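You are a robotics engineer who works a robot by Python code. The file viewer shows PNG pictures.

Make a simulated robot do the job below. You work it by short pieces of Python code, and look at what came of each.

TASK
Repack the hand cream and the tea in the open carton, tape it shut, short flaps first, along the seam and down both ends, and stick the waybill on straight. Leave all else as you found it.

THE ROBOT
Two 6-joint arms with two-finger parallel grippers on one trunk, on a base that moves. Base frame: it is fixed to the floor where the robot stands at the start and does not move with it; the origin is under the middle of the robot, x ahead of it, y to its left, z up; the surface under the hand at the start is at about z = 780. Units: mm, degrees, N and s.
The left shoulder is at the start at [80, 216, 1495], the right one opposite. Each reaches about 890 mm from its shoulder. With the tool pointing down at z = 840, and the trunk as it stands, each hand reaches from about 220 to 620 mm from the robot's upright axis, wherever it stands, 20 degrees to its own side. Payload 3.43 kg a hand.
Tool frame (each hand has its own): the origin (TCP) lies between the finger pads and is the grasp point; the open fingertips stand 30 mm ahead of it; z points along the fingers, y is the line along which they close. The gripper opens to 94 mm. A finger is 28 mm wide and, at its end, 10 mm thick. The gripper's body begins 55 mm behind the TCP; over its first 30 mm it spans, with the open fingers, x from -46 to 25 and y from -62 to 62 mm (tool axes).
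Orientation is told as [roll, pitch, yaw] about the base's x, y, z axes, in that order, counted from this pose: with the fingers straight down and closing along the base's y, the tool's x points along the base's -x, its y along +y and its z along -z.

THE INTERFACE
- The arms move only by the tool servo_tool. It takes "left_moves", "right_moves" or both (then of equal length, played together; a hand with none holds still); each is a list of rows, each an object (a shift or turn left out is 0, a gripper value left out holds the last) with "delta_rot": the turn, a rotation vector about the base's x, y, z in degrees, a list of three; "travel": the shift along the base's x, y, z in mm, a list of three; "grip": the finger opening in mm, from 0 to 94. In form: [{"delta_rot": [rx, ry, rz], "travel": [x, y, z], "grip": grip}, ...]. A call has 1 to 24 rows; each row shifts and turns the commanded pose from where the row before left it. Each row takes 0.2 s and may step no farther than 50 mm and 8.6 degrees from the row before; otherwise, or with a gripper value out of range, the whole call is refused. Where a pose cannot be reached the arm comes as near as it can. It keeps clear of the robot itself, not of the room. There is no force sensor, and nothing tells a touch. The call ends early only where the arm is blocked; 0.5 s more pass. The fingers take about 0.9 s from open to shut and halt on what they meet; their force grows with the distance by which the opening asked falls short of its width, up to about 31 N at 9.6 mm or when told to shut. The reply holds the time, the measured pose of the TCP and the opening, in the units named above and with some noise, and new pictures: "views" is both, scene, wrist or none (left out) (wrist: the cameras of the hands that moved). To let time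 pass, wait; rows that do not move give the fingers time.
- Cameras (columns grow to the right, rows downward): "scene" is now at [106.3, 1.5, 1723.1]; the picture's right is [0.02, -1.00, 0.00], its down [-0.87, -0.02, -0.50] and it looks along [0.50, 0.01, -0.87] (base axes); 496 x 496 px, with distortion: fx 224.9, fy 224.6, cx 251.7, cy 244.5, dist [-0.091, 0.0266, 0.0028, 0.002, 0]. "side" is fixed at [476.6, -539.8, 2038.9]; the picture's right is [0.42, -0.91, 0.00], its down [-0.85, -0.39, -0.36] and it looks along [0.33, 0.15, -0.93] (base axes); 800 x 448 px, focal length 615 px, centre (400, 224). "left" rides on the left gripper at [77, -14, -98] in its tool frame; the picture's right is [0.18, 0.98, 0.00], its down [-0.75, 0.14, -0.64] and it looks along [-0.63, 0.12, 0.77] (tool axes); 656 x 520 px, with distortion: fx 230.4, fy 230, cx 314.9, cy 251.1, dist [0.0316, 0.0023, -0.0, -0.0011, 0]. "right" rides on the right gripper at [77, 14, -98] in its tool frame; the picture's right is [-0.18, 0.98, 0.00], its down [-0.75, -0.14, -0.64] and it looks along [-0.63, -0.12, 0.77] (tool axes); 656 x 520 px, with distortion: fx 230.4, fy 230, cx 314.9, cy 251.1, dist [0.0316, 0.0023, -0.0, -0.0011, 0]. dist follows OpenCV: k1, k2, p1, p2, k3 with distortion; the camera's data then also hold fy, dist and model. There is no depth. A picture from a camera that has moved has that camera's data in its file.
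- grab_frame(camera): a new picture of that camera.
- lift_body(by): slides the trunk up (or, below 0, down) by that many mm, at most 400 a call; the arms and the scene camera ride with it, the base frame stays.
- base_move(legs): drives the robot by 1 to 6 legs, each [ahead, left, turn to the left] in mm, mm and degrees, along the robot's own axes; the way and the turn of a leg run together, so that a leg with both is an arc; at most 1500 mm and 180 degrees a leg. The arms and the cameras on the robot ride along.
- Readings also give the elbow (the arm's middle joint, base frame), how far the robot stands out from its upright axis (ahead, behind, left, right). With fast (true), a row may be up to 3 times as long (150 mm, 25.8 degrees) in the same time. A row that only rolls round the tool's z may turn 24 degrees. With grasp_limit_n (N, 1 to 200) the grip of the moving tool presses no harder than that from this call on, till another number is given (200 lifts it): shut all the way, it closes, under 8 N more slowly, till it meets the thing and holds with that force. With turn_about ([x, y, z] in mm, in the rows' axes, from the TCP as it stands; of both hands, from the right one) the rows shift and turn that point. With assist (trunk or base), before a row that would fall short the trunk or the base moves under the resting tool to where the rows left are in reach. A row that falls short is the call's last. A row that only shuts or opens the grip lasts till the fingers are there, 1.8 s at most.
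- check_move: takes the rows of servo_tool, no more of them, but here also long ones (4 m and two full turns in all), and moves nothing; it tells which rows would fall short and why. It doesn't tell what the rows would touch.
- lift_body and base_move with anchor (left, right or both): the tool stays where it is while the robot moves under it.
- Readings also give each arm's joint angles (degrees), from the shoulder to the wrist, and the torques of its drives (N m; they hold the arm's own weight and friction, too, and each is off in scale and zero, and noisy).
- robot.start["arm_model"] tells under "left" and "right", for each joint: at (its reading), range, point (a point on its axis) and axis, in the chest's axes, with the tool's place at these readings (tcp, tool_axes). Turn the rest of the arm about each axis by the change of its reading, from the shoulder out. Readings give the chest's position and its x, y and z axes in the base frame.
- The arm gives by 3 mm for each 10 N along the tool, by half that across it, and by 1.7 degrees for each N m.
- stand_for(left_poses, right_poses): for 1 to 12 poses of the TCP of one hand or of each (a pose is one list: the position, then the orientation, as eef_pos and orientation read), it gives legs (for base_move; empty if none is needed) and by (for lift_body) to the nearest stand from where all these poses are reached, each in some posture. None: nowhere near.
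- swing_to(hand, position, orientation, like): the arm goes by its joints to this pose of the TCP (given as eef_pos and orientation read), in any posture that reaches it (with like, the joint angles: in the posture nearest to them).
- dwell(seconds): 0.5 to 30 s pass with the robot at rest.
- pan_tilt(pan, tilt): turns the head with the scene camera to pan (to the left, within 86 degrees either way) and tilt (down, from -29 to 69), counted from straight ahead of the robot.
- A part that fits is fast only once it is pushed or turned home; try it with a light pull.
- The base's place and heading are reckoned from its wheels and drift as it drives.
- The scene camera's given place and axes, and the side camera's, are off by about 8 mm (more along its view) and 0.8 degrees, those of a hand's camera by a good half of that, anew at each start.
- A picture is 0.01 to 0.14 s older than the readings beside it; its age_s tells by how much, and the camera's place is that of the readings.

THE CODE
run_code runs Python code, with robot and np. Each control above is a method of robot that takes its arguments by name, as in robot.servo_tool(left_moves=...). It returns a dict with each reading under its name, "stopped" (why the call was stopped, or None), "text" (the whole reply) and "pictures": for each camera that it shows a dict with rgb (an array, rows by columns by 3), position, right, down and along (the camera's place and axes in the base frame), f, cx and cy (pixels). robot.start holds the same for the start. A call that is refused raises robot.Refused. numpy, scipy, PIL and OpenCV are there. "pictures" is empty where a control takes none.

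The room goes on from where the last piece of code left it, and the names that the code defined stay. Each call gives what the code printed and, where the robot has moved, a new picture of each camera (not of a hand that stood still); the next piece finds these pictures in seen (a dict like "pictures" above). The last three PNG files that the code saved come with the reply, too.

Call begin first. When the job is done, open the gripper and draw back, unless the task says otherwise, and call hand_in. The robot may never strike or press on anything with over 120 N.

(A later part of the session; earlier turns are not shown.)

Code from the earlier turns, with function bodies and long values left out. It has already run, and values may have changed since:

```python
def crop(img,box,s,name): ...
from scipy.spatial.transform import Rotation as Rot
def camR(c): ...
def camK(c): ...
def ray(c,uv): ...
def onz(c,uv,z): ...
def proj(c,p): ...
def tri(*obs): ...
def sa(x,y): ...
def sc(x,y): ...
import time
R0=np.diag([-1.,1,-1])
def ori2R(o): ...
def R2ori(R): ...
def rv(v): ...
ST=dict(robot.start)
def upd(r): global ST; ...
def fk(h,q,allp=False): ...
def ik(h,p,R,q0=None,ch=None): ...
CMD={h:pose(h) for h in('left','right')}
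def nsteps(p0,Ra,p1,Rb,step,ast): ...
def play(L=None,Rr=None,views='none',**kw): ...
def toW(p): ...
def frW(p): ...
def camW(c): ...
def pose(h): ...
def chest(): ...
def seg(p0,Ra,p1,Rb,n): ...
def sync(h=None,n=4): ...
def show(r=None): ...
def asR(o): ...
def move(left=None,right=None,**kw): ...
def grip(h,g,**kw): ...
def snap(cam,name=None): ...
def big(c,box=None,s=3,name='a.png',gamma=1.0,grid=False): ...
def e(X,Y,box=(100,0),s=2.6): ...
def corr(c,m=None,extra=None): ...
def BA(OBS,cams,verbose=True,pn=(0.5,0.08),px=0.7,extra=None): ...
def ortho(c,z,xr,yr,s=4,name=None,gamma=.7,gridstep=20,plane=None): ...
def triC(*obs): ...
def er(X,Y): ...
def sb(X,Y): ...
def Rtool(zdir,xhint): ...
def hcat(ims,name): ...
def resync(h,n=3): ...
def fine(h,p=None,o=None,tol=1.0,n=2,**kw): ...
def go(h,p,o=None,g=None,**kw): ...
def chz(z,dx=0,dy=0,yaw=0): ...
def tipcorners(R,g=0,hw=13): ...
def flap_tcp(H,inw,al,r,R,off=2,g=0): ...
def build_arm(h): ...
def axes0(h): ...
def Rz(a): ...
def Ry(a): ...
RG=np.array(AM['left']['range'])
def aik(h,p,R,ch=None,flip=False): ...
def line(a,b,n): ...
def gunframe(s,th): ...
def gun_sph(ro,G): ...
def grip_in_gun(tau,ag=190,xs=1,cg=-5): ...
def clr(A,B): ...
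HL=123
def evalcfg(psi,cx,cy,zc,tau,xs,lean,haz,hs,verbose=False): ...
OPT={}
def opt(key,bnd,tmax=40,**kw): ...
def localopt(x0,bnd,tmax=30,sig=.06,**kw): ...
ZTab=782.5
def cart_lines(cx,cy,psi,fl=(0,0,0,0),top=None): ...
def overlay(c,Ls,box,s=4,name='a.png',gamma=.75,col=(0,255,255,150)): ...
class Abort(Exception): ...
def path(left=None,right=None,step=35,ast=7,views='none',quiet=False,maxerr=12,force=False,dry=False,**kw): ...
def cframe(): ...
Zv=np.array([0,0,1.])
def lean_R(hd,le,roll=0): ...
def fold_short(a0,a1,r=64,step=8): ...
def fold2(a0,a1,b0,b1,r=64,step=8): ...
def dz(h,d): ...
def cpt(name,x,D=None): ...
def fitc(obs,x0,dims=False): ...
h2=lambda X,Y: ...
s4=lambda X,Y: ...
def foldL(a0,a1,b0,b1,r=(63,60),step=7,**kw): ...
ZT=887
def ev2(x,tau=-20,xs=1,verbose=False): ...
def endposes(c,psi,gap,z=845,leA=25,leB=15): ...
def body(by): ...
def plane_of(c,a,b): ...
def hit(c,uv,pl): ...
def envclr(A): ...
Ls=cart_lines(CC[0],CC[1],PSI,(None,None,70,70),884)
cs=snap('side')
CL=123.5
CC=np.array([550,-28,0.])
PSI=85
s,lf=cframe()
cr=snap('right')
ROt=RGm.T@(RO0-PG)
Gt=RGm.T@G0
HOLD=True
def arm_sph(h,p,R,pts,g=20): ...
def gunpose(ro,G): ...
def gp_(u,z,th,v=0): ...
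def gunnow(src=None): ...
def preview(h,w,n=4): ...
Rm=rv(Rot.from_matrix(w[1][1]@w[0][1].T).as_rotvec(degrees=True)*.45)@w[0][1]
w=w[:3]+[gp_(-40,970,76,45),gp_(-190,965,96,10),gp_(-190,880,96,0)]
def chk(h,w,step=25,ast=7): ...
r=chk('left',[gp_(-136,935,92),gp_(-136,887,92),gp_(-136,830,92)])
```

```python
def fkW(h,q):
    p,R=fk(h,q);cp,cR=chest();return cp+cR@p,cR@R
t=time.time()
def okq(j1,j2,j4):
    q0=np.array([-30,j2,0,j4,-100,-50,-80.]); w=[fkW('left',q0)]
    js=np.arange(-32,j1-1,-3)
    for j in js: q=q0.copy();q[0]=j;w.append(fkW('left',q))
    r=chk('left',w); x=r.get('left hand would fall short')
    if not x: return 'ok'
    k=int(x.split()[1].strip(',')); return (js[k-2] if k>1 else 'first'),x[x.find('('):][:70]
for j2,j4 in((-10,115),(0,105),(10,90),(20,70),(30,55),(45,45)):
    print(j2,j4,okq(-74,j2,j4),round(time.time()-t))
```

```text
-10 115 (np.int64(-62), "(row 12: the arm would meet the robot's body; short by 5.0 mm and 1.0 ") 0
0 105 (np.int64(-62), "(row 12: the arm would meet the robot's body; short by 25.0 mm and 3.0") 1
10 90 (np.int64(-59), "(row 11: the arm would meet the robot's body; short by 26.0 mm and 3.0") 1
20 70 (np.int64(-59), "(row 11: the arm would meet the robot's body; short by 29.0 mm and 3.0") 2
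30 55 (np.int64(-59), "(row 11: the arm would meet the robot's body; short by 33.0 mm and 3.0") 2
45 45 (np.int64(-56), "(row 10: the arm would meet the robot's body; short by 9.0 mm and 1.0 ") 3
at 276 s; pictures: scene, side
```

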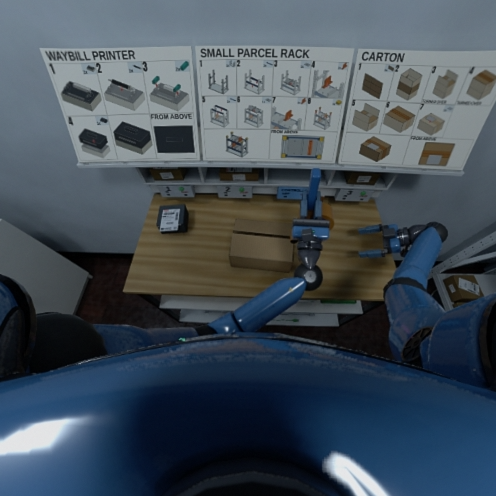

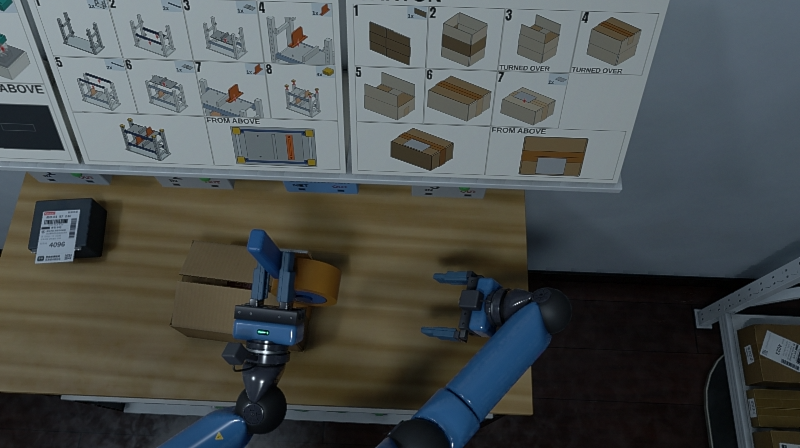

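```python
RG[0,0]=-55
def ev2(x,verbose=False):
    bx,by,eta,zc,lean,haz,hroll,hs,lean2,haz2,hroll2,thA,thT,thB=x
    ch=(np.array([bx,by,zc]),Rz(eta)); jm=99;cm=999;tm=999;em=999;H={}
    for ph,(u,v,le,az,ro) in {1:(hs,0,lean,haz,hroll),2:(-98,0,lean2,haz2,hroll2)}.items():
        Rh=lean_R(Rz(az)@lf,le,ro)
        p=CC+u*s+v*lf+[0,0,ZT+6]-30*Rh[:,2]; q,m,pts=aik('right',p,Rh,ch); jm=min(jm,m); H[ph]=arm_sph('right',p,Rh,pts,0); em=min(em,envclr(H[ph])+15)
        if verbose: print('H',p,R2ori(Rh),q,round(m),round(envclr(H[ph])))
    K=[(-HL-30,830,thA,1),(-HL-12,830,thA,1),(-HL-12,887,thA,1),(-HL,899,thT,1),(-40,899,thT,1),(-40,899,55,2),(40,899,50,2),(HL,899,thB+10,2),(HL+12,815,thB,2),(HL+12,815,62,2)]
    for u,z,th,ph in K:
        p,R=gp_(u,z,th);q,m,pts=aik('left',p,R,ch);jm=min(jm,min(m+5,q[0]+55+5) if m==q[0]+55 else m)
        A=arm_sph('left',p,R,pts);k=min(clr(A[3:],H[ph][3:-6]),clr(A[3:],H[ph][-6:])+15);cm=min(cm,k)
        B=A[9:];t=(np.linalg.norm(B[:,:2]-[bx,by],axis=1)-B[:,3]).min();tm=min(tm,t);en=envclr(B)+15;em=min(em,en)
        if verbose: print(u,z,round(th),p,q,'j',round(m),'arm',round(k),'trunk',round(t),'env',round(en))
    return min(jm*3,cm,tm-130,em),jm,cm,tm,em,50
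BND=[(-80,15),(-140,3),(-15,8),(1300,1505),(0,20),(-90,180),(-180,180),(20,105),(10,45),(-180,0),(-90,90),(92,105),(90,110),(25,35)]
x0=[-20,-40,0,1385,15,83,-60,80,40,-104,-42,93,95,30]
OPT['d']=localopt(x0,BND,50); ev2(OPT['d'],verbose=True)
```

```text
[ -54.6  -15.8   -9.3 1316.1   12.   113.9  180.    65.1   43.8 -124.3    6.2   94.5  110.    27.2] [ 37.9  12.6  38.7 208.1  67.7  50. ]
H [553.6  42.7 922.3] [  0.   12.  108.9] [-39.8  55.6   0.   37.6 -11.8 -95.6 -79.3] 13 63
H [ 528.3 -141.7  914.6] [  5.9 -43.5  42.1] [ -8.   16.8   0.   94.8  33.4 -82.5 -41.4] 33 170
-153 830 95 [ 524.8 -227.8 1018.9] [ -45.4   19.9    0.    69.6 -116.6  -50.9  -77.2] j 10 arm 66 trunk 218 env 110
-135 830 95 [ 526.4 -209.9 1018.9] [ -44.    17.5    0.    73.3 -116.2  -49.1  -77.7] j 11 arm 71 trunk 214 env 109
-135 887 95 [ 526.4 -209.9 1075.9] [ -44.    17.3    0.    83.7 -107.3  -45.2  -90.8] j 11 arm 39 trunk 214 env 108
-123 899 110 [ 523.2 -246.4 1068.1] [ -45.5   19.6    0.    79.8 -107.6  -41.8 -104.5] j 10 arm 39 trunk 217 env 113
-40 899 110 [ 530.4 -163.8 1068.1] [ -38.     9.8    0.    93.4 -103.8  -33.8 -107.4] j 17 arm 44 trunk 208 env 106
-40 899 55 [ 546.1   15.4 1075.4] [-23.9  -0.2   0.  108.3 -94.1 -37.8 -61.7] j 31 arm 43 trunk 213 env 83
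40 899 50 [ 554.4  110.1 1067.5] [ -9.4  -5.4   0.  113.  -89.4 -25.5 -56.7] j 34 arm 129 trunk 223 env 74
123 899 37 [ 564.6  227.6 1041.6] [ 10.2  -7.    0.  111.8 -76.6 -10.1 -51.3] j 35 arm 213 trunk 244 env 68
135 815 27 [567.7 262.2 932.4] [  15.3   -6.1    0.    93.2 -151.3  -14.1   35.1] j 13 arm 241 trunk 253 env 129
135 815 62 [ 559.4  167.7 1000.2] [   3.4   -7.7    0.   101.7 -145.1  -17.1   -7.6] j 19 arm 180 trunk 233 env 81
at 276 s; pictures: none, as the robot has not moved
```

```python
_aik=aik
def aik(h,p,R,ch=None,flip=False):
    q,m,pts=_aik(h,p,R,ch,flip)
    if SING: m=min(m,abs(q[5])-8)
    return q,m,pts
SING=True
BND[2]=(-0.01,0.01)
x0=[-50,-30,0,1360,12,100,180,65,43,-120,6,93,100,30]
OPT['e']=localopt(x0,BND,40); ev2(OPT['e'],verbose=True); SING=False
```

```text
[ -68.8   -7.6   -0.  1373.5   10.7   95.6  143.4   67.2   43.9  -94.4   -0.    92.   102.9   35. ] [ 25.4   8.5  42.1 212.6  62.6  50. ]
H [555.8  44.5 922.5] [  6.4   8.6 127.7] [-29.3  52.6   0.   33.5  -9.4 -91.2 -97.7] 8 48
H [ 538.1 -146.2  914.6] [ -0.  -43.9  80.6] [  7.1  25.3   0.   71.5  44.  -93.3 -83.7] 22 103
-153 830 92 [ 525.5 -219.6 1020.8] [ -51.5   34.2    0.    35.7 -129.4  -59.9  -52.9] j 3 arm 42 trunk 239 env 109
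-135 830 92 [ 527.1 -201.6 1020.8] [ -50.1   30.1    0.    42.9 -128.9  -56.9  -54.8] j 5 arm 57 trunk 232 env 108
-135 887 92 [ 527.1 -201.6 1077.8] [ -50.1   26.     0.    60.5 -120.5  -49.2  -68.6] j 5 arm 46 trunk 222 env 107
-123 899 103 [ 525.  -225.  1078.8] [ -50.9   27.4    0.    58.8 -121.7  -46.4  -78.2] j 4 arm 42 trunk 224 env 110
-40 899 103 [ 532.3 -142.3 1078.8] [ -43.7   16.6    0.    75.2 -120.5  -37.2  -79.9] j 11 arm 49 trunk 213 env 103
-40 899 55 [ 546.1   15.4 1075.4] [ -32.3    7.2    0.    89.1 -108.6  -39.3  -42.9] j 23 arm 47 trunk 217 env 83
40 899 50 [ 554.4  110.1 1067.5] [ -19.8    2.     0.    94.6 -110.6  -28.6  -33.2] j 21 arm 135 trunk 231 env 74
123 899 45 [ 562.8  207.1 1058.3] [  -5.2    0.1    0.    95.9 -121.7  -16.5  -14.2] j 9 arm 218 trunk 253 env 65
135 815 35 [566.1 244.9 952.4] [  -0.5    3.     0.    74.9 -153.2  -26.6   29.8] j 11 arm 239 trunk 270 env 131
135 815 62 [ 559.4  167.7 1000.2] [  -8.8    1.6    0.    81.4 -152.4  -28.     0.5] j 12 arm 185 trunk 250 env 81
at 276 s; pictures: none, as the robot has not moved
```

```python
x=OPT['e'].copy(); x[:4]=[-55,-22,-3,1365]; print(np.round(ev2(x,verbose=True),1))
r=upd(robot.base_move(legs=[[-55,-25,-3]])); CMD['left']=pose('left');CMD['right']=pose('right'); print(chest()[0],np.degrees(np.arctan2(chest()[1][1,0],chest()[1][0,0])),gunnow())
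w=[gp_(-150,965,90,0),gp_(-165,870,92,0)]
print(chk('left',w)['text']); preview('left',w,2)
```

```text
H [555.8  44.5 922.5] [  6.4   8.6 127.7] [-33.9  55.1   0.   30.   -9.2 -90.5 -96. ] 5 48
H [ 538.1 -146.2  914.6] [ -0.  -43.9  80.6] [  2.1  24.5   0.   74.2  43.9 -93.3 -80.9] 22 103
-153 830 92 [ 525.5 -219.6 1020.8] [ -49.5   24.9    0.    53.2 -124.7  -55.6  -61.3] j 6 arm 80 trunk 218 env 109
-135 830 92 [ 527.1 -201.6 1020.8] [ -48.    22.     0.    57.8 -124.5  -53.5  -62. ] j 7 arm 88 trunk 214 env 108
-135 887 92 [ 527.1 -201.6 1077.8] [ -48.    19.8    0.    71.5 -116.3  -47.6  -75. ] j 7 arm 64 trunk 208 env 107
-123 899 103 [ 525.  -225.  1078.8] [ -48.8   21.2    0.    70.1 -116.9  -44.7  -85. ] j 6 arm 60 trunk 210 env 110
-40 899 103 [ 532.3 -142.3 1078.8] [ -41.2   11.3    0.    84.2 -116.   -36.   -85.6] j 14 arm 46 trunk 203 env 103
-40 899 55 [ 546.1   15.4 1075.4] [ -28.9    2.3    0.    96.6 -105.6  -38.2  -46.6] j 26 arm 47 trunk 210 env 83
40 899 50 [ 554.4  110.1 1067.5] [ -15.2   -2.6    0.   101.3 -107.6  -26.4  -36.3] j 40 arm 135 trunk 224 env 74
123 899 45 [ 562.8  207.1 1058.3] [   0.6   -4.     0.   101.8 -121.   -13.1  -14.6] j 43 arm 218 trunk 245 env 65
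135 815 35 [566.1 244.9 952.4] [   5.7   -1.5    0.    81.6 -158.   -23.3   34.4] j 6 arm 239 trunk 261 env 131
135 815 62 [ 559.4  167.7 1000.2] [  -3.3   -3.     0.    88.2 -155.5  -25.1    3.6] j 9 arm 185 trunk 241 env 81
[ 14.9   5.   45.9 203.3  62.6  50. ]
[ -56.7  -21.2 1388.5] -2.966404582274478 [-165.9   86.6  964.4   85.     0.    -3. ]
every row is in reach
[ 482.8 -205.4 1157.8] [ -52.6   16.3    0.    86.8 -105.3  -47.8  -87.3] 2 env 108 minz 951 [-157.9   43.2  964.5   87.5   -0.    -1.5]
[ 526.4 -209.9 1157.1] [ -48.9   21.4    0.    79.1 -107.8  -45.6  -85.3] 6 env 67 minz 952 [-150.    0.  965.   90.   -0.   -0.]
[ 525.4 -220.7 1108.9] [ -49.6   22.8    0.    68.3 -115.7  -49.5  -74.7] 5 env 90 minz 904 [-157.5   -0.   917.5   91.     0.    -0. ]
[ 524.5 -231.5 1060.8] [ -50.4   26.2    0.    54.2 -122.8  -55.1  -64.2] 5 env 95 minz 857 [-165.   -0.  870.   92.    0.   -0.]
at 278 s; pictures: scene, right, left, side
```

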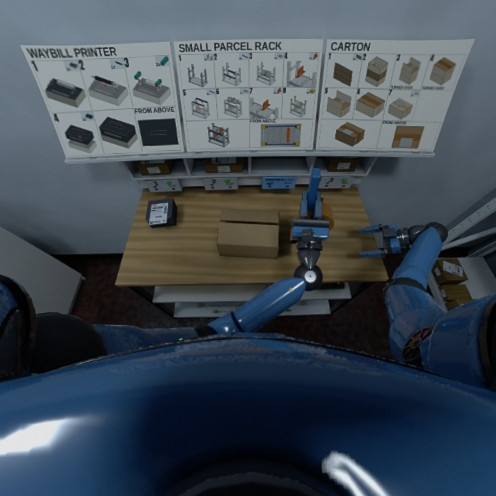

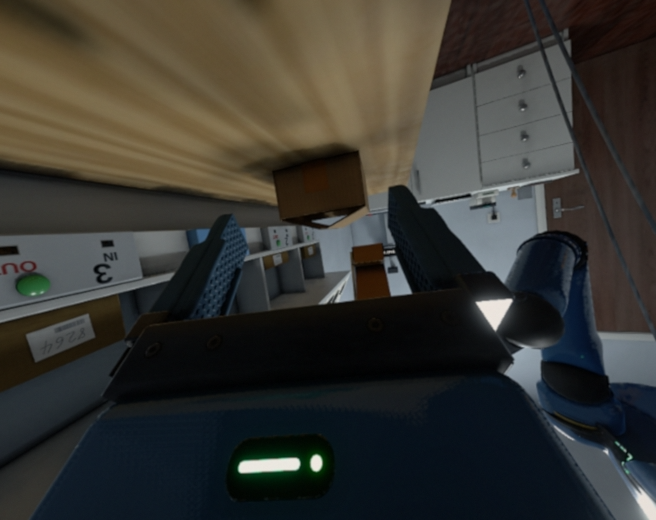

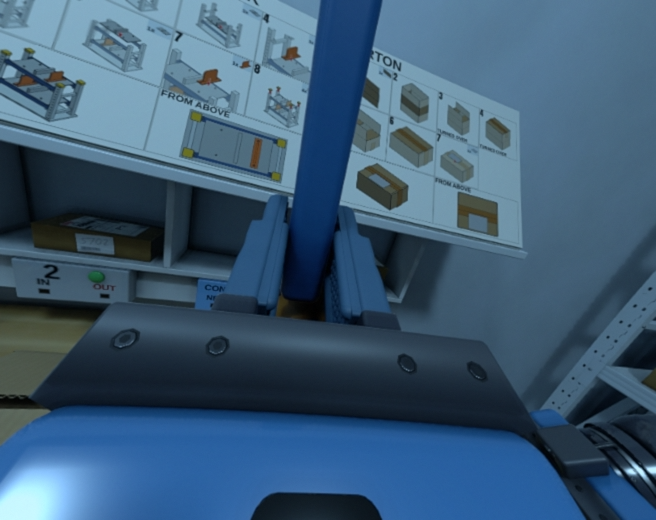

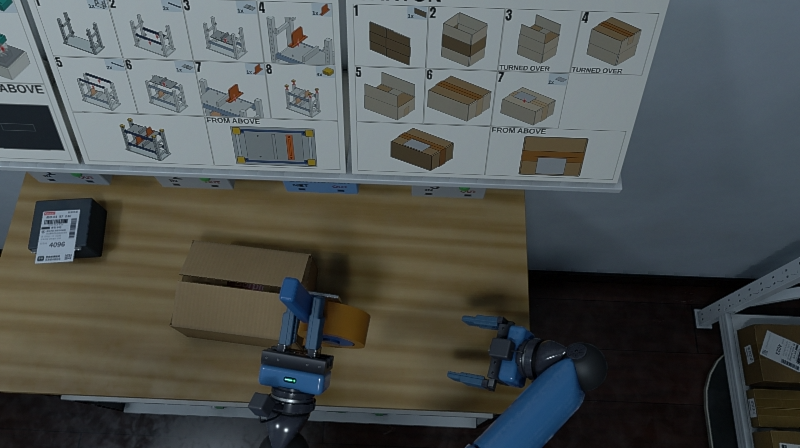

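```python
body(-25)
w=[gp_(-165,940,90,0),gp_(-168,850,92,0)]
path(left=w,step=20,ast=5); fine('left'); print(gunnow())
Rv=Rtool([0.05,0.7,-0.65],[0,0,-1]); print(aik('right',[530,-370,880],Rv)[:2])
path(right=[([530,-370,880],Rv)]); show()
def gun_lines(src=None):
    p,R=pose('left') if src is None else src; ro=p+R@ROt; G=R@Gt; T=lambda a,b,c: ro+G@np.array([a,b,c]); Ls=[]
    for (a0,b0,r,c0,c1) in((0,0,12,-26,26),(106.5,59.5,54.5,-24,24)):
        for c in(c0,c1):
            q=[T(a0+r*np.cos(t),b0+r*np.sin(t),c) for t in np.linspace(0,2*np.pi,19)]; Ls+=list(zip(q[:-1],q[1:]))
    Ls+=[(T(11.2,26.5,-25),T(11.2,26.5,25))]
    for c in(-15,15):
        q=[T(165,21,c),T(297,21,c),T(297,41,c),T(165,41,c),T(165,21,c)]; Ls+=list(zip(q[:-1],q[1:]))
    return Ls
cr=snap('right','R12'); cs=snap('side','S5'); cl=snap('left','L16'); GP12=pose('left')
Ls=gun_lines()+cart_lines(CC[0],CC[1],PSI,(None,None,70,70),884)
overlay(cr,Ls,(220,90,440,320),4.5,'a.png',.55); overlay(cs,Ls,(160,200,400,400),4,'b.png',.6)
```

```text
[-168.1   -0.3  850.    92.2    0.1   -0.3]
(array([  26.2,   44. ,    0. ,   32.1,   42.2,  -97.9, -117.4]), np.float64(7.139744438162133))
right err [-4.2 -2.2  0.7] 0.1
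left [ 524.  -235.2 1040.5] [-172.9   69.7    1. ] open 26.5 q [ -50.9   26.2    0.    54.8 -122.4  -54.8  -65.2] dev [-0.2 -0.7 -0.3]
right [ 525.8 -372.2  880.7] [ -0.1 -47.1  86. ] open 93.9 q [  26.4   42.5    0.    35.4   42.2  -99.3 -116.4] dev [-4.2 -2.2  0.7]
chest [ -53.9  -19.6 1366.7] t 284.0 stopped None
at 284 s; pictures: scene, right, left, side, a.png, b.png
```

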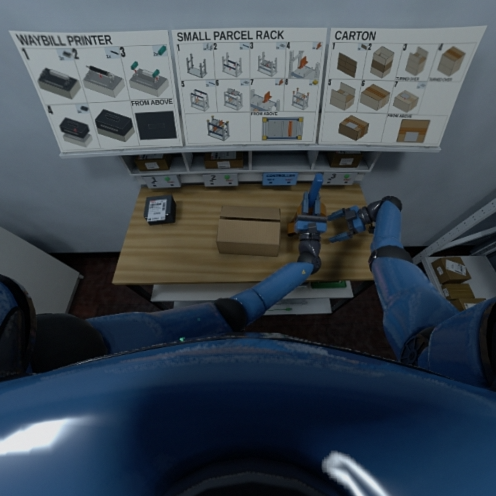

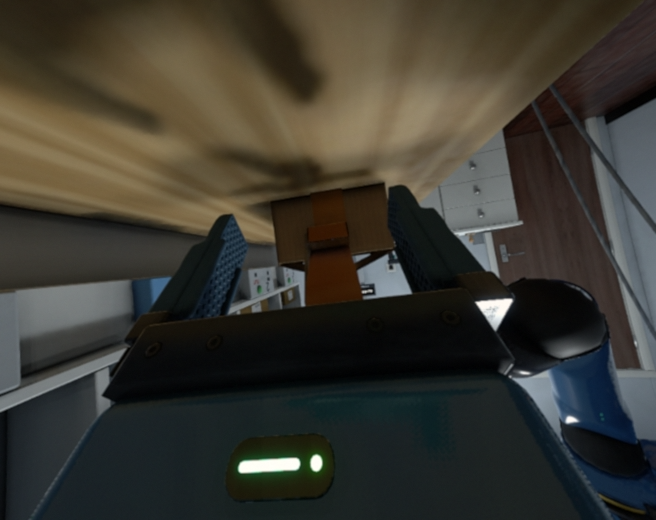

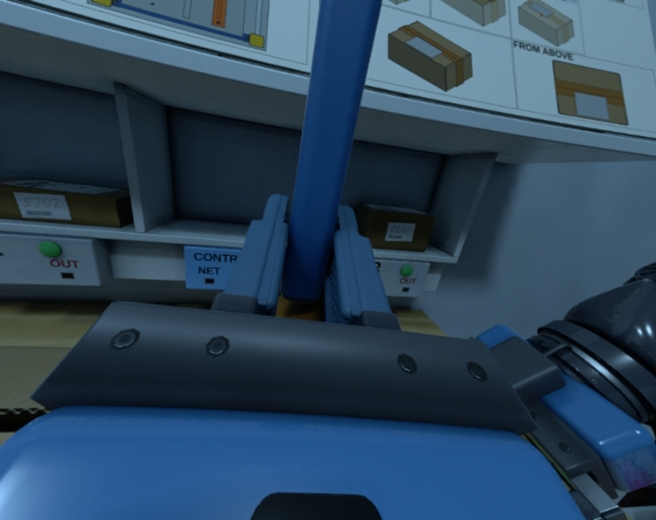

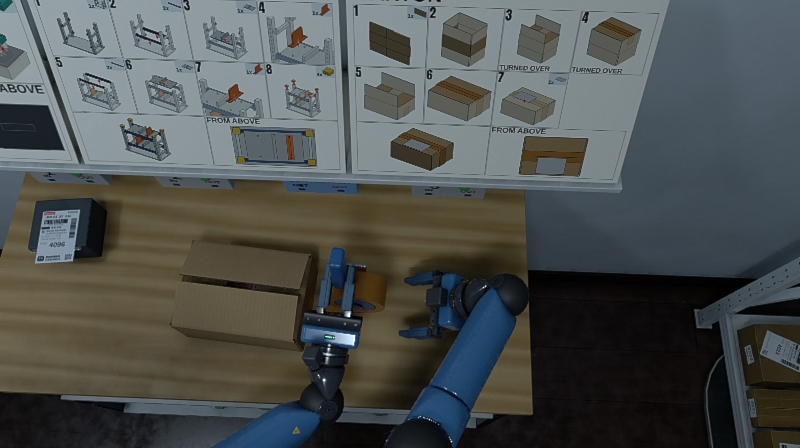

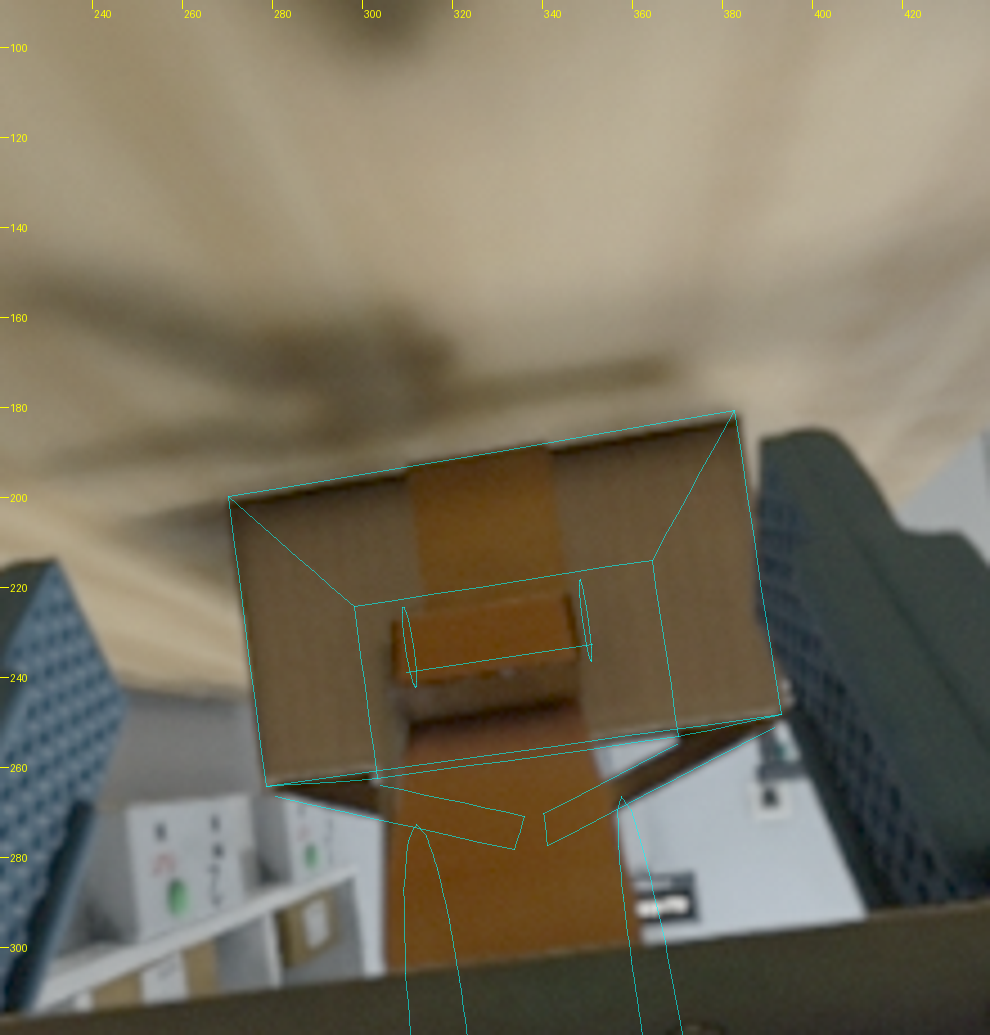

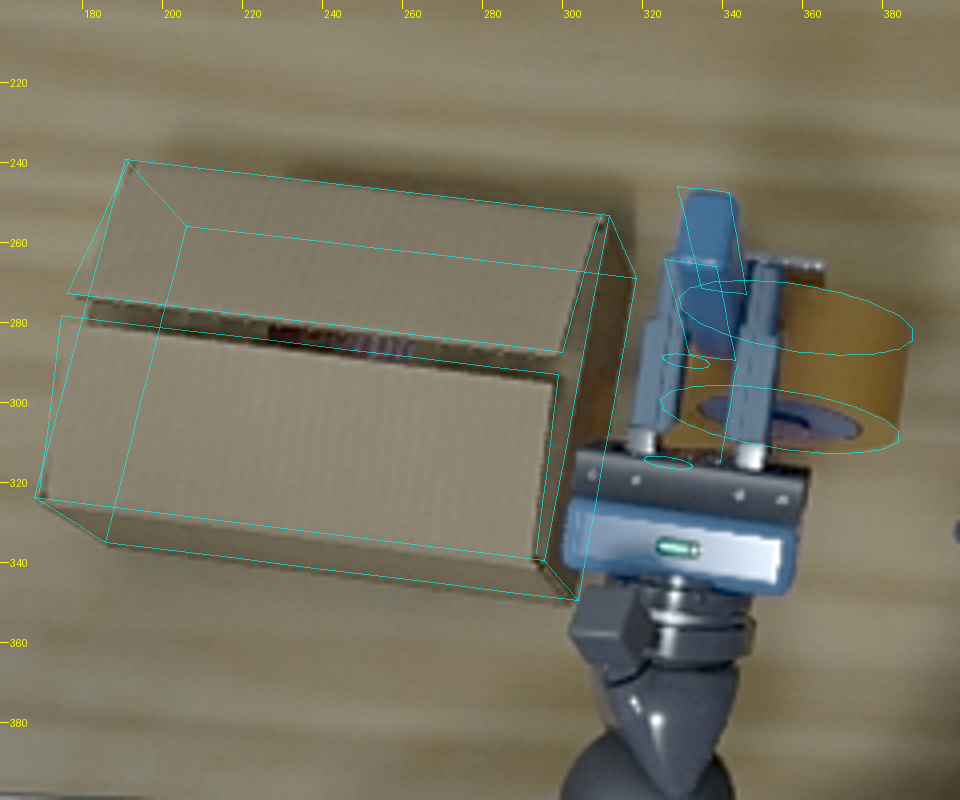

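```python
ROt=ROt+GP12[1].T@(-3.3*lf+2.5*Zv); CC=CC+1.0*lf
def h1pose(hs,le,dz=0,g=36):
    Rh=lean_R(-s,le); tip=CC+hs*s+(ZT+14*np.sin(np.radians(le))+dz)*Zv; return (tip-30*Rh[:,2],Rh)
cp,cR=chest()
for zc in(1366,1340,1315,1290):
  for hs,le in((30,15),(10,22),(-10,22),(-10,30),(-30,30)):
    ch=(np.array([cp[0],cp[1],zc]),cR); p,R=h1pose(hs,le); q,m,pts=aik('right',p,R,ch); A=arm_sph('right',p,R,pts,36); out=[]
    for u,z,th in((-136,830,92),(-136,887,92),(-123,899,100),(-80,899,105),(-60,899,105)):
        pl,Rl=gp_(u,z,th);ql,ml,ptl=aik('left',pl,Rl,ch);out.append(round(clr(arm_sph('left',pl,Rl,ptl)[3:],A[3:])))
    print(zc,hs,le,q,round(m),round(envclr(A)),out)
```

```text
1366 30 15 [-32.   50.9   0.   37.1 -12.5 -96.4 123.6] 12 46 [69, 44, 40, 48, 48]
1366 10 22 [-32.5  53.2   0.   31.2 -18.1 -96.9 124.4] 6 47 [80, 56, 53, 60, 49]
1366 -10 22 [ -31.    48.8    0.    39.9  -18.7 -100.5  121.6] 14 48 [60, 32, 28, 38, 29]
1366 -10 30 [-33.3  61.1   0.   12.5 -24.1 -91.9 128.5] -13 49 [126, 97, 94, 51, 31]
1366 -30 30 [ -31.7   51.7    0.    31.8  -25.  -100.3  123. ] 7 51 [74, 48, 44, 31, 12]
1340 30 15 [ -32.    50.     0.    43.6  -12.7 -101.8  122.4] 13 46 [54, 22, 18, 24, 26]
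1340 10 22 [ -32.6   51.5    0.    39.3  -18.5 -103.   122.4] 12 47 [62, 30, 26, 33, 34]
1340 -10 22 [ -31.    48.     0.    46.   -19.1 -105.6  119.8] 9 48 [44, 11, 7, 15, 18]
1340 -10 30 [ -33.3   54.4    0.    31.1  -24.8 -102.8  123.5] 6 49 [78, 48, 44, 49, 31]
1340 -30 30 [ -31.7   49.9    0.    40.   -25.7 -106.1  120.1] 9 51 [54, 21, 17, 24, 12]
1315 30 15 [ -32.    49.9    0.    48.2  -12.9 -106.2  121.3] 9 46 [41, 4, 0, 4, 6]
1315 10 22 [ -32.6   51.     0.    44.7  -18.9 -107.7  120.7] 7 47 [47, 11, 7, 11, 12]
1315 -10 22 [ -31.    48.     0.    50.6  -19.5 -109.9  118.2] 5 48 [32, -6, -10, -5, -2]
1315 -10 30 [ -33.3   53.     0.    38.6  -25.5 -108.2  120.9] 7 49 [58, 22, 19, 22, 22]
1315 -30 30 [ -31.7   49.4    0.    45.6  -26.4 -110.6  117.8] 4 51 [39, 2, -3, 2, 4]
1290 30 15 [ -32.    50.3    0.    52.   -13.2 -110.2  120.3] 5 46 [28, -10, -14, -13, -11]
1290 10 22 [ -32.6   51.1    0.    48.9  -19.4 -111.8  119.2] 3 47 [33, -5, -9, -8, -7]
1290 -10 22 [ -31.    48.4    0.    54.3  -20.1 -113.7  116.7] 1 48 [18, -21, -25, -23, -19]
1290 -10 30 [ -33.3   52.6    0.    43.8  -26.3 -112.6  118.6] 2 49 [41, 3, 0, 0, 0]
1290 -30 30 [ -31.8   49.4    0.    50.   -27.2 -114.6  115.7] 0 51 [23, -15, -19, -17, -15]
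at 284 s; pictures: none, as the robot has not moved
```

```python
def ffk(h,q,ch=None):
    cp,cR=ch if ch is not None else chest(); sg=1 if h=='left' else -1
    S=np.array([79.7,sg*215.6,0]);A=Rz(sg*q[0]);E=S+A@Ry(-q[1])@np.array([37,0,-362.3]);B=A@Ry(-q[1]-q[3]);Wp=E+B@np.array([-37,0,-317.6])
    R=B@Rz(sg*q[4])@Ry(-q[5])@Rz(sg*q[6])@R0;p=Wp+205*R[:,2]
    return cp+cR@p,cR@R,[cp+cR@x for x in(S,E,Wp)]
def boxclr(A,top=918):
    d=A[:,:3]-CC;u=np.abs(d@s)-CL;v=np.abs(d@lf)-87;w=A[:,2]-top
    return (np.linalg.norm(np.maximum(np.c_[u,v,w],0),axis=1)+np.minimum(np.maximum(np.maximum(u,v),w),0)-A[:,3]).min()
def qclr(h,q,O,ch,g=40,top=918):
    p,R,pts=ffk(h,q,ch);A=arm_sph(h,p,R,pts,g)
    mg=np.minimum(q-RG[:,0],RG[:,1]-q);mg[2]=99;mg[3]=min(mg[3],q[3]-22)
    return np.array([clr(A[3:],O),envclr(A[6:])+15,boxclr(A[9:],top)+20,(A[9:,2]-A[9:,3]).min()-ZTab,mg.min()*5+10,(abs(q[5])-10)*3])
def plan(h,q0,q1,init,O,want=50,tmax=40,top=918):
    ch=chest();K=len(init);Q=np.array(init,float);rng=np.random.default_rng(0)
    def segc(a,b):
        n=int(np.abs(b-a)[:6].max()/5)+2;c=np.array([qclr(h,a+(b-a)*t,O,ch,top=top) for t in np.linspace(0,1,n)]).min(1)
        return np.linalg.norm((b-a)*[2,2,0,1.5,.7,.7,.3])*.15+(np.maximum(want-c,0)**2).sum()*.05,c.min()
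    pts=[np.array(q0,float)]+list(Q)+[np.array(q1,float)];C=[segc(pts[i],pts[i+1]) for i in range(K+1)];t=time.time()
    while time.time()-t<tmax:
        i=rng.integers(1,K+1);q=pts[i]+rng.normal(size=7)*rng.choice([1,3,8])*np.array([1,1,0,1,2,2,3])*(rng.random(7)<.6)
        a=segc(pts[i-1],q);b=segc(q,pts[i+1])
        if a[0]+b[0]<C[i-1][0]+C[i][0]: pts[i]=q;C[i-1]=a;C[i]=b
    for q,c in zip(pts,C+[(0,0)]): print(q,ffk(h,q)[0],round(c[1]))
    return pts
def qway(h,pts,dq=4):
    w=[]
    for a,b in zip(pts[:-1],pts[1:]):
        n=int(np.ceil(max(np.abs(b-a)[[0,1,3]].max()/dq*1.6,np.abs(b-a)[4:].sum()/6.5)))
        w+=[ffk(h,a+(b-a)*t)[:2] for t in np.linspace(0,1,n+1)[1:]]
    return w
def other(h):
    o='left' if h=='right' else 'right';p,R=pose(o);return arm_sph(o,p,R,aik(o,p,R)[2],ST[o+'_opening'])[3:]
path(left=[gp_(-160,822,92,0)],step=15); print(gunnow())
q0=aik('right',*CMD['right'])[0]; H1h=h1pose(5,22,60); q1=aik('right',*H1h)[0]
PTS=plan('right',q0,q1,[[25,60,0,50,40,-90,-60],[5,75,0,55,20,-90,0],[-30,75,0,50,0,-95,80]],other('right'))
```

```text
[-160.3    0.8  824.3   92.2    0.1   -0.2]
[  26.1   43.6    0.    33.3   42.3  -98.4 -116.8] [ 530. -370.  880.] 48
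[  32.6   39.9    0.    94.3   57.1 -107.1  -24.8] [ 553.8 -422.9 1187. ] 48
[ -10.5   42.     0.    90.1   68.3 -106.1   59.9] [ 522.8   12.2 1213.2] 50
[-36.7  51.2   0.   60.8  20.7 -88.9 105.7] [ 547.3  203.8 1074.8] 36
[ -32.2   50.4    0.    47.8  -19.3 -109.9  119.6] [550.4 -11.7 980. ] 0
at 285 s; pictures: scene, left, side
```

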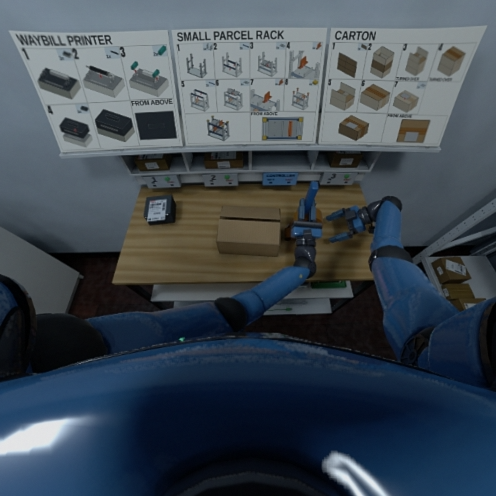

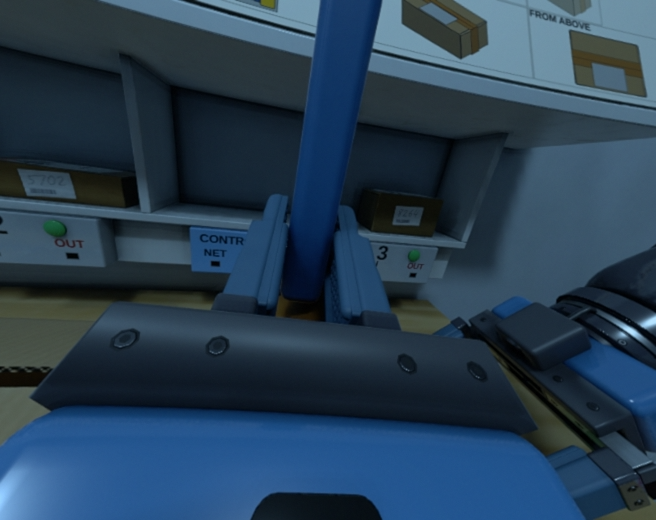

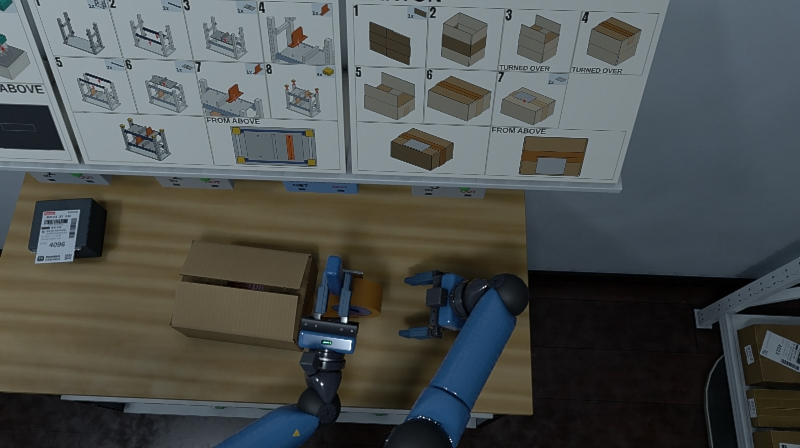

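```python
w=qway('right',PTS); print(len(w)); k=int(np.ceil(len(w)/23)); print(chk('right',w[k-1::k]+[w[-1]])['text'])
w=qway('right',PTS[:3]); w[0]=w[0]+(36,)
path(right=w,step=45,ast=8); show()
```

```text
73
every row is in reach
right err [-1.1 -3.8  2.5] 0.3
left [ 521.3 -226.7 1010.6] [-173.    69.9    1. ] open 26.5 q [ -50.6   26.4    0.    49.1 -125.6  -57.7  -59.4] dev [ 0.7 -0.5  0.3]
right [ 521.8   10.7 1213.5] [61.4 18.5 -4.1] open 35.7 q [ -10.5   42.1    0.    90.2   68.3 -106.6   60.3] dev [-1.  -1.5  0.3]
chest [ -54.1  -20.5 1364.8] t 294.6 stopped None
at 295 s; pictures: scene, right, side
```

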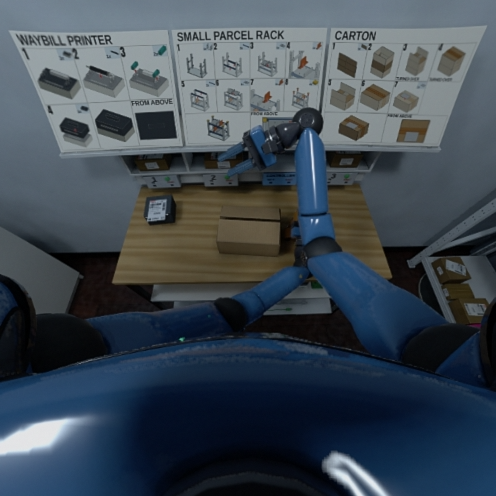

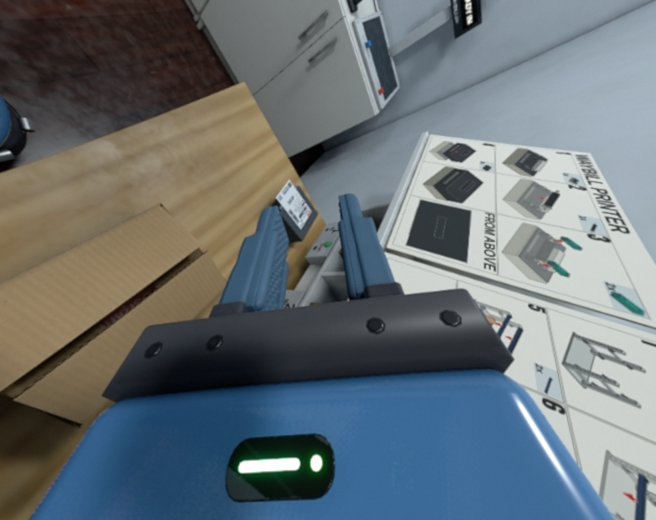

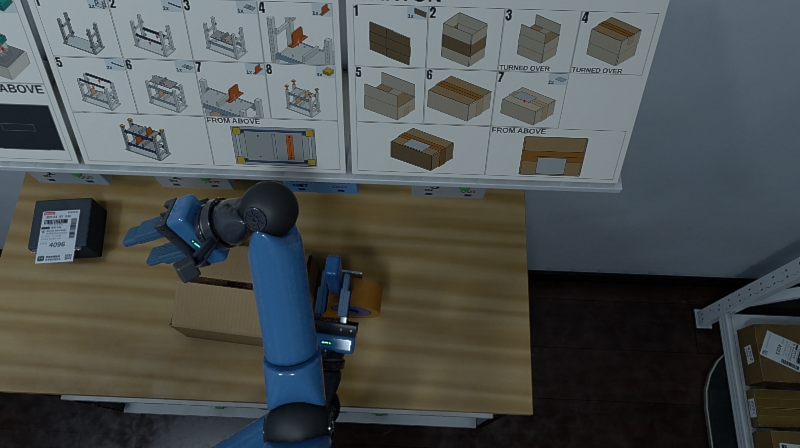

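```python
path(right=qway('right',PTS[2:]),step=45,ast=8); fine('right'); show()
cr=snap('right','R13')
overlay(cr,gun_lines()+cart_lines(CC[0],CC[1],PSI,(None,None,70,70),884),(100,0,520,330),2.8,'a.png',.6)
```

```text
left [ 521.2 -226.6 1010.6] [-173.1   69.9    0.9] open 26.5 q [ -50.6   26.4    0.    49.  -125.6  -57.8  -59.4] dev [ 0.6 -0.4  0.3]
right [550.7 -10.9 980.7] [  0.  -21.9 -95.1] open 35.7 q [ -32.1   50.3    0.    47.8  -19.1 -109.8  119.7] dev [0.4 0.9 0.6]
chest [ -54.1  -20.2 1364.8] t 302.5 stopped None
at 303 s; pictures: scene, right, side, a.png
```

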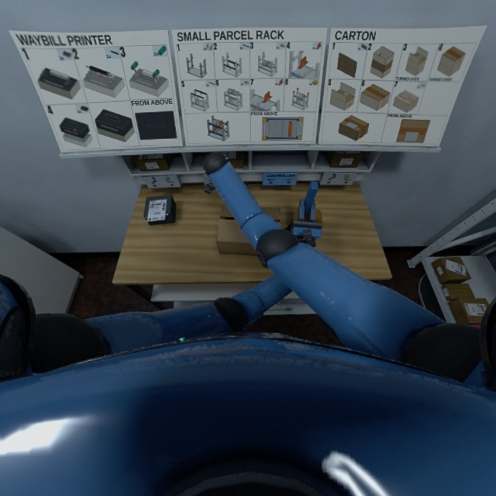

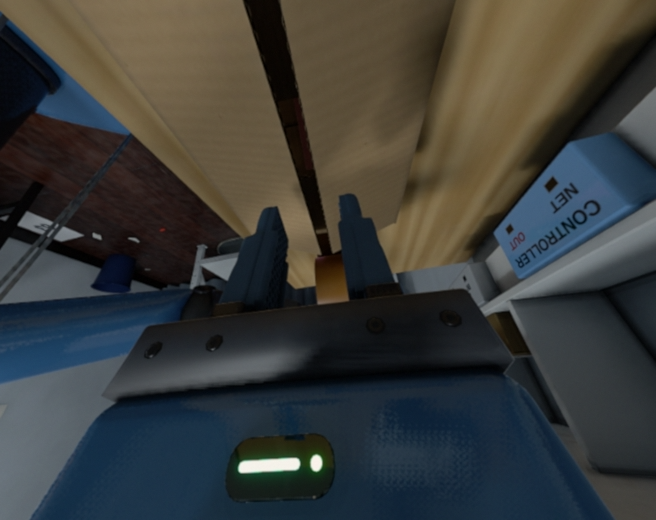

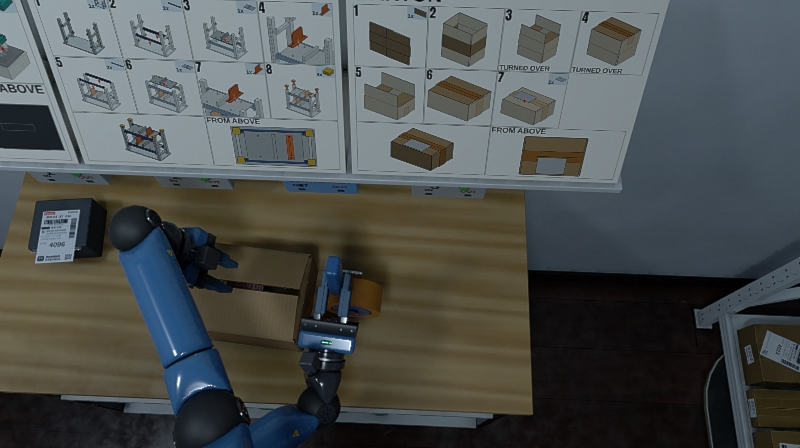

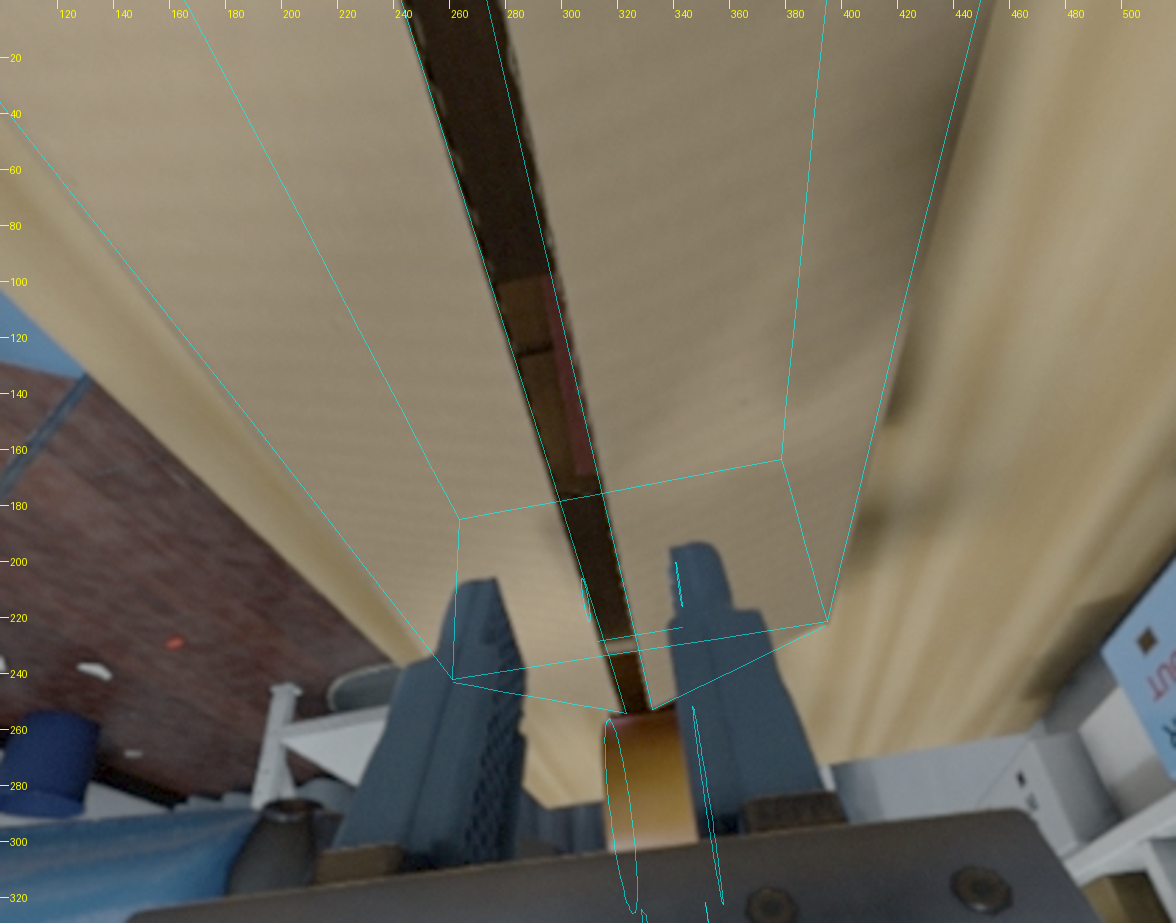

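```python
grip('right',56)
path(right=[h1pose(5,22,25),h1pose(5,22,4)],step=8,quiet=True)
for d in(0,-3,-6,-8):
    path(right=[h1pose(5,22,d)],step=3,quiet=True); print(d,pose('right')[0],pose('right')[0]-CMD['right'][0],ST['right_joint torques'])
cr=snap('right','R14')
overlay(cr,cart_lines(CC[0],CC[1],PSI,(None,None,90,90),885),(100,0,520,330),2.8,'a.png',.6)
```

```text
0 [550.5 -12.7 922.4] [ 0.  -1.   2.3] [0.92, 19.19, 0.76, 5.36, -0.03, 0.1, -0.16]
-3 [550.9 -13.2 920.3] [ 0.5 -1.5  3.2] [0.23, 18.25, 0.45, 5.43, 0.05, 0.0, -0.12]
-6 [551.4 -13.4 918.1] [ 0.9 -1.7  4. ] [0.92, 19.16, 0.67, 5.26, 0.02, 0.41, -0.07]
-8 [552.2 -12.9 916.7] [ 1.8 -1.2  4.6] [1.8, 18.0, 0.78, 4.55, -0.12, 0.68, -0.07]
at 307 s; pictures: scene, right, side, a.png
```

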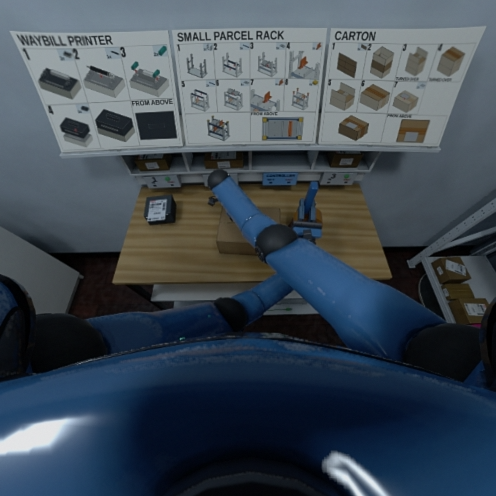

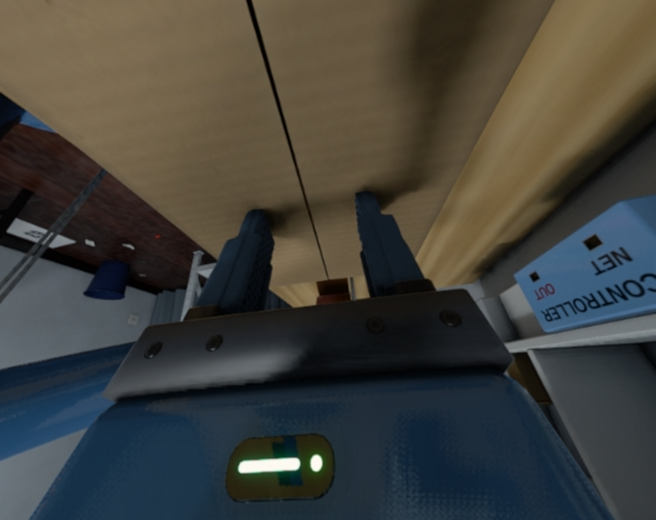

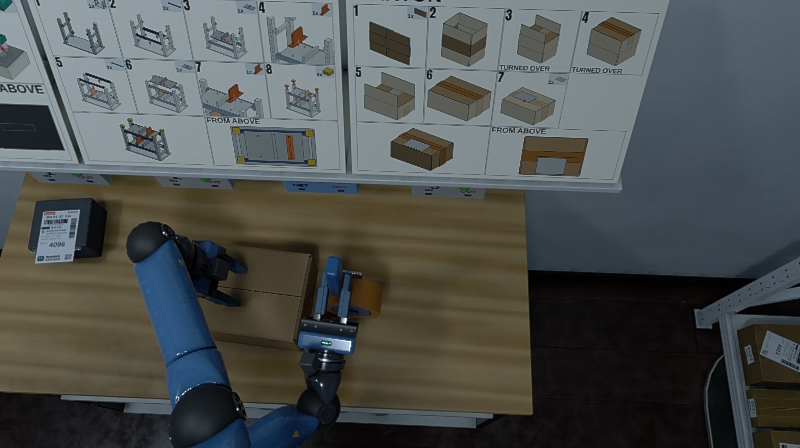

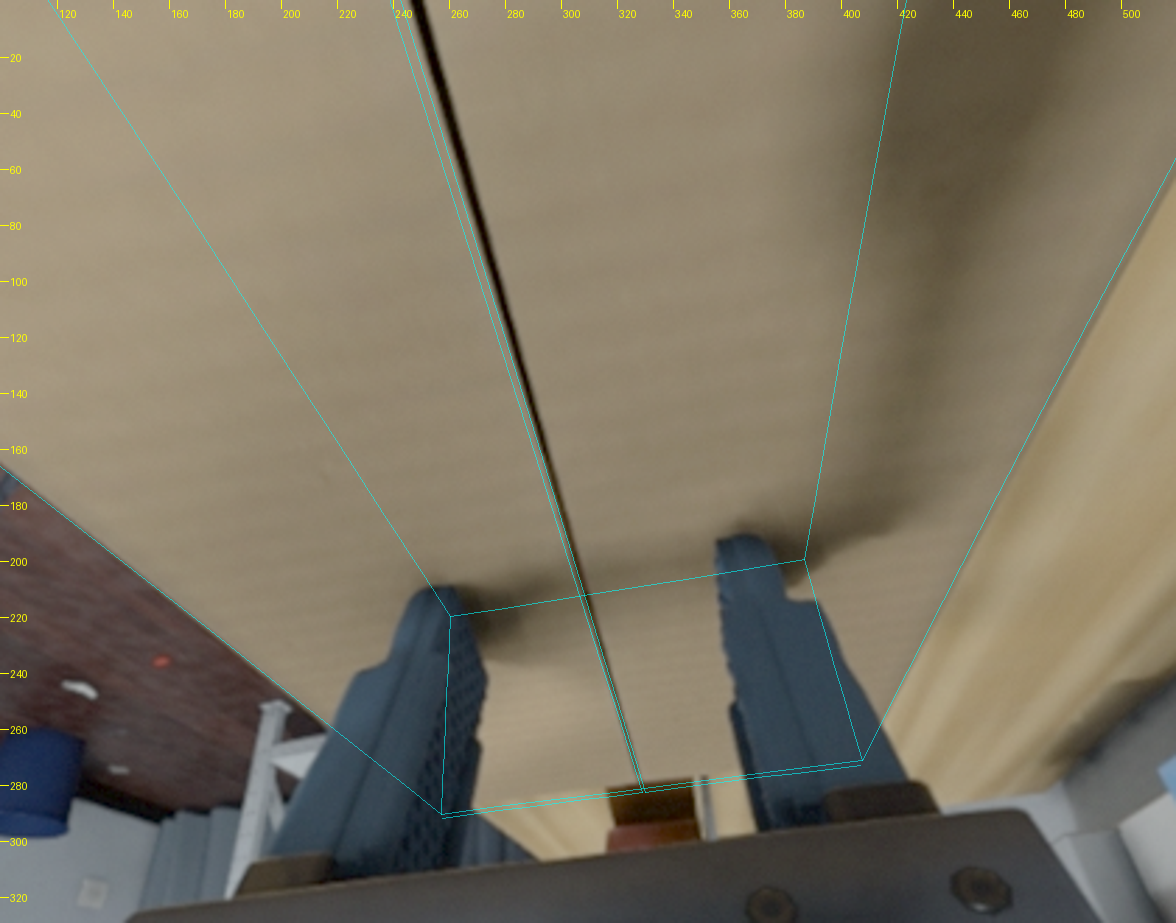

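```python
path(right=[h1pose(5,22,-12)],step=3,quiet=True); print(pose('right')[0],pose('right')[0]-CMD['right'][0],ST['right_joint torques'])
def gmove(*ws,step=6,ast=3,**kw):
    path(left=[gp_(*w) for w in ws],step=step,ast=ast,quiet=True,**kw)
    print(np.array(ws[-1]),'->',gunnow(),'open',ST['left_opening'],'tq',ST['left_joint torques'])
VV=-1.0
gmove((-146,826,93,VV)); fine('left'); print(gunnow())
for u in(-140,-137,-134,-131,-128):
    gmove((u,826,93,VV),step=3)
cs=snap('side');cl=snap('left')
overlay(cs,cart_lines(CC[0],CC[1],PSI,None,885),(200,220,400,380),5,'a.png',.6)
```

```text
[552.1 -12.9 916.6] [ 1.7 -1.1  8.5] [0.24, 14.6, 0.72, 2.86, 0.62, 1.06, -0.01]
[-146.  826.   93.   -1.] -> [-147.9    0.4  827.4   92.9    0.1   -0.5] open 26.5 tq [0.67, 18.46, -1.06, 9.97, -1.07, -0.95, 0.09]
[-146.4   -1.8  825.7   93.1    0.1    0.1]
[-140.  826.   93.   -1.] -> [-138.4   -0.5  826.8   93.     0.1    0.3] open 26.5 tq [0.72, 18.87, -1.04, 9.52, -1.2, -1.06, 0.17]
[-137.  826.   93.   -1.] -> [-137.2   -0.9  824.5   92.5    0.    -0. ] open 26.5 tq [1.45, 18.22, -1.11, 9.22, -1.2, -1.33, -0.15]
[-134.  826.   93.   -1.] -> [-136.7   -1.3  825.7   92.     0.    -0. ] open 26.5 tq [2.26, 17.03, -1.09, 9.17, -1.19, -1.39, -0.48]
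[-131.  826.   93.   -1.] -> [-136.4   -1.1  824.5   91.4    0.1    0.1] open 26.5 tq [3.17, 16.09, -1.09, 8.98, -1.23, -1.59, -0.68]
[-128.  826.   93.   -1.] -> [-135.1   -1.4  824.5   91.    -0.1   -0.1] open 26.6 tq [3.57, 15.54, -1.04, 8.7, -1.27, -1.61, -0.88]
at 313 s; pictures: scene, left, side, a.png
```

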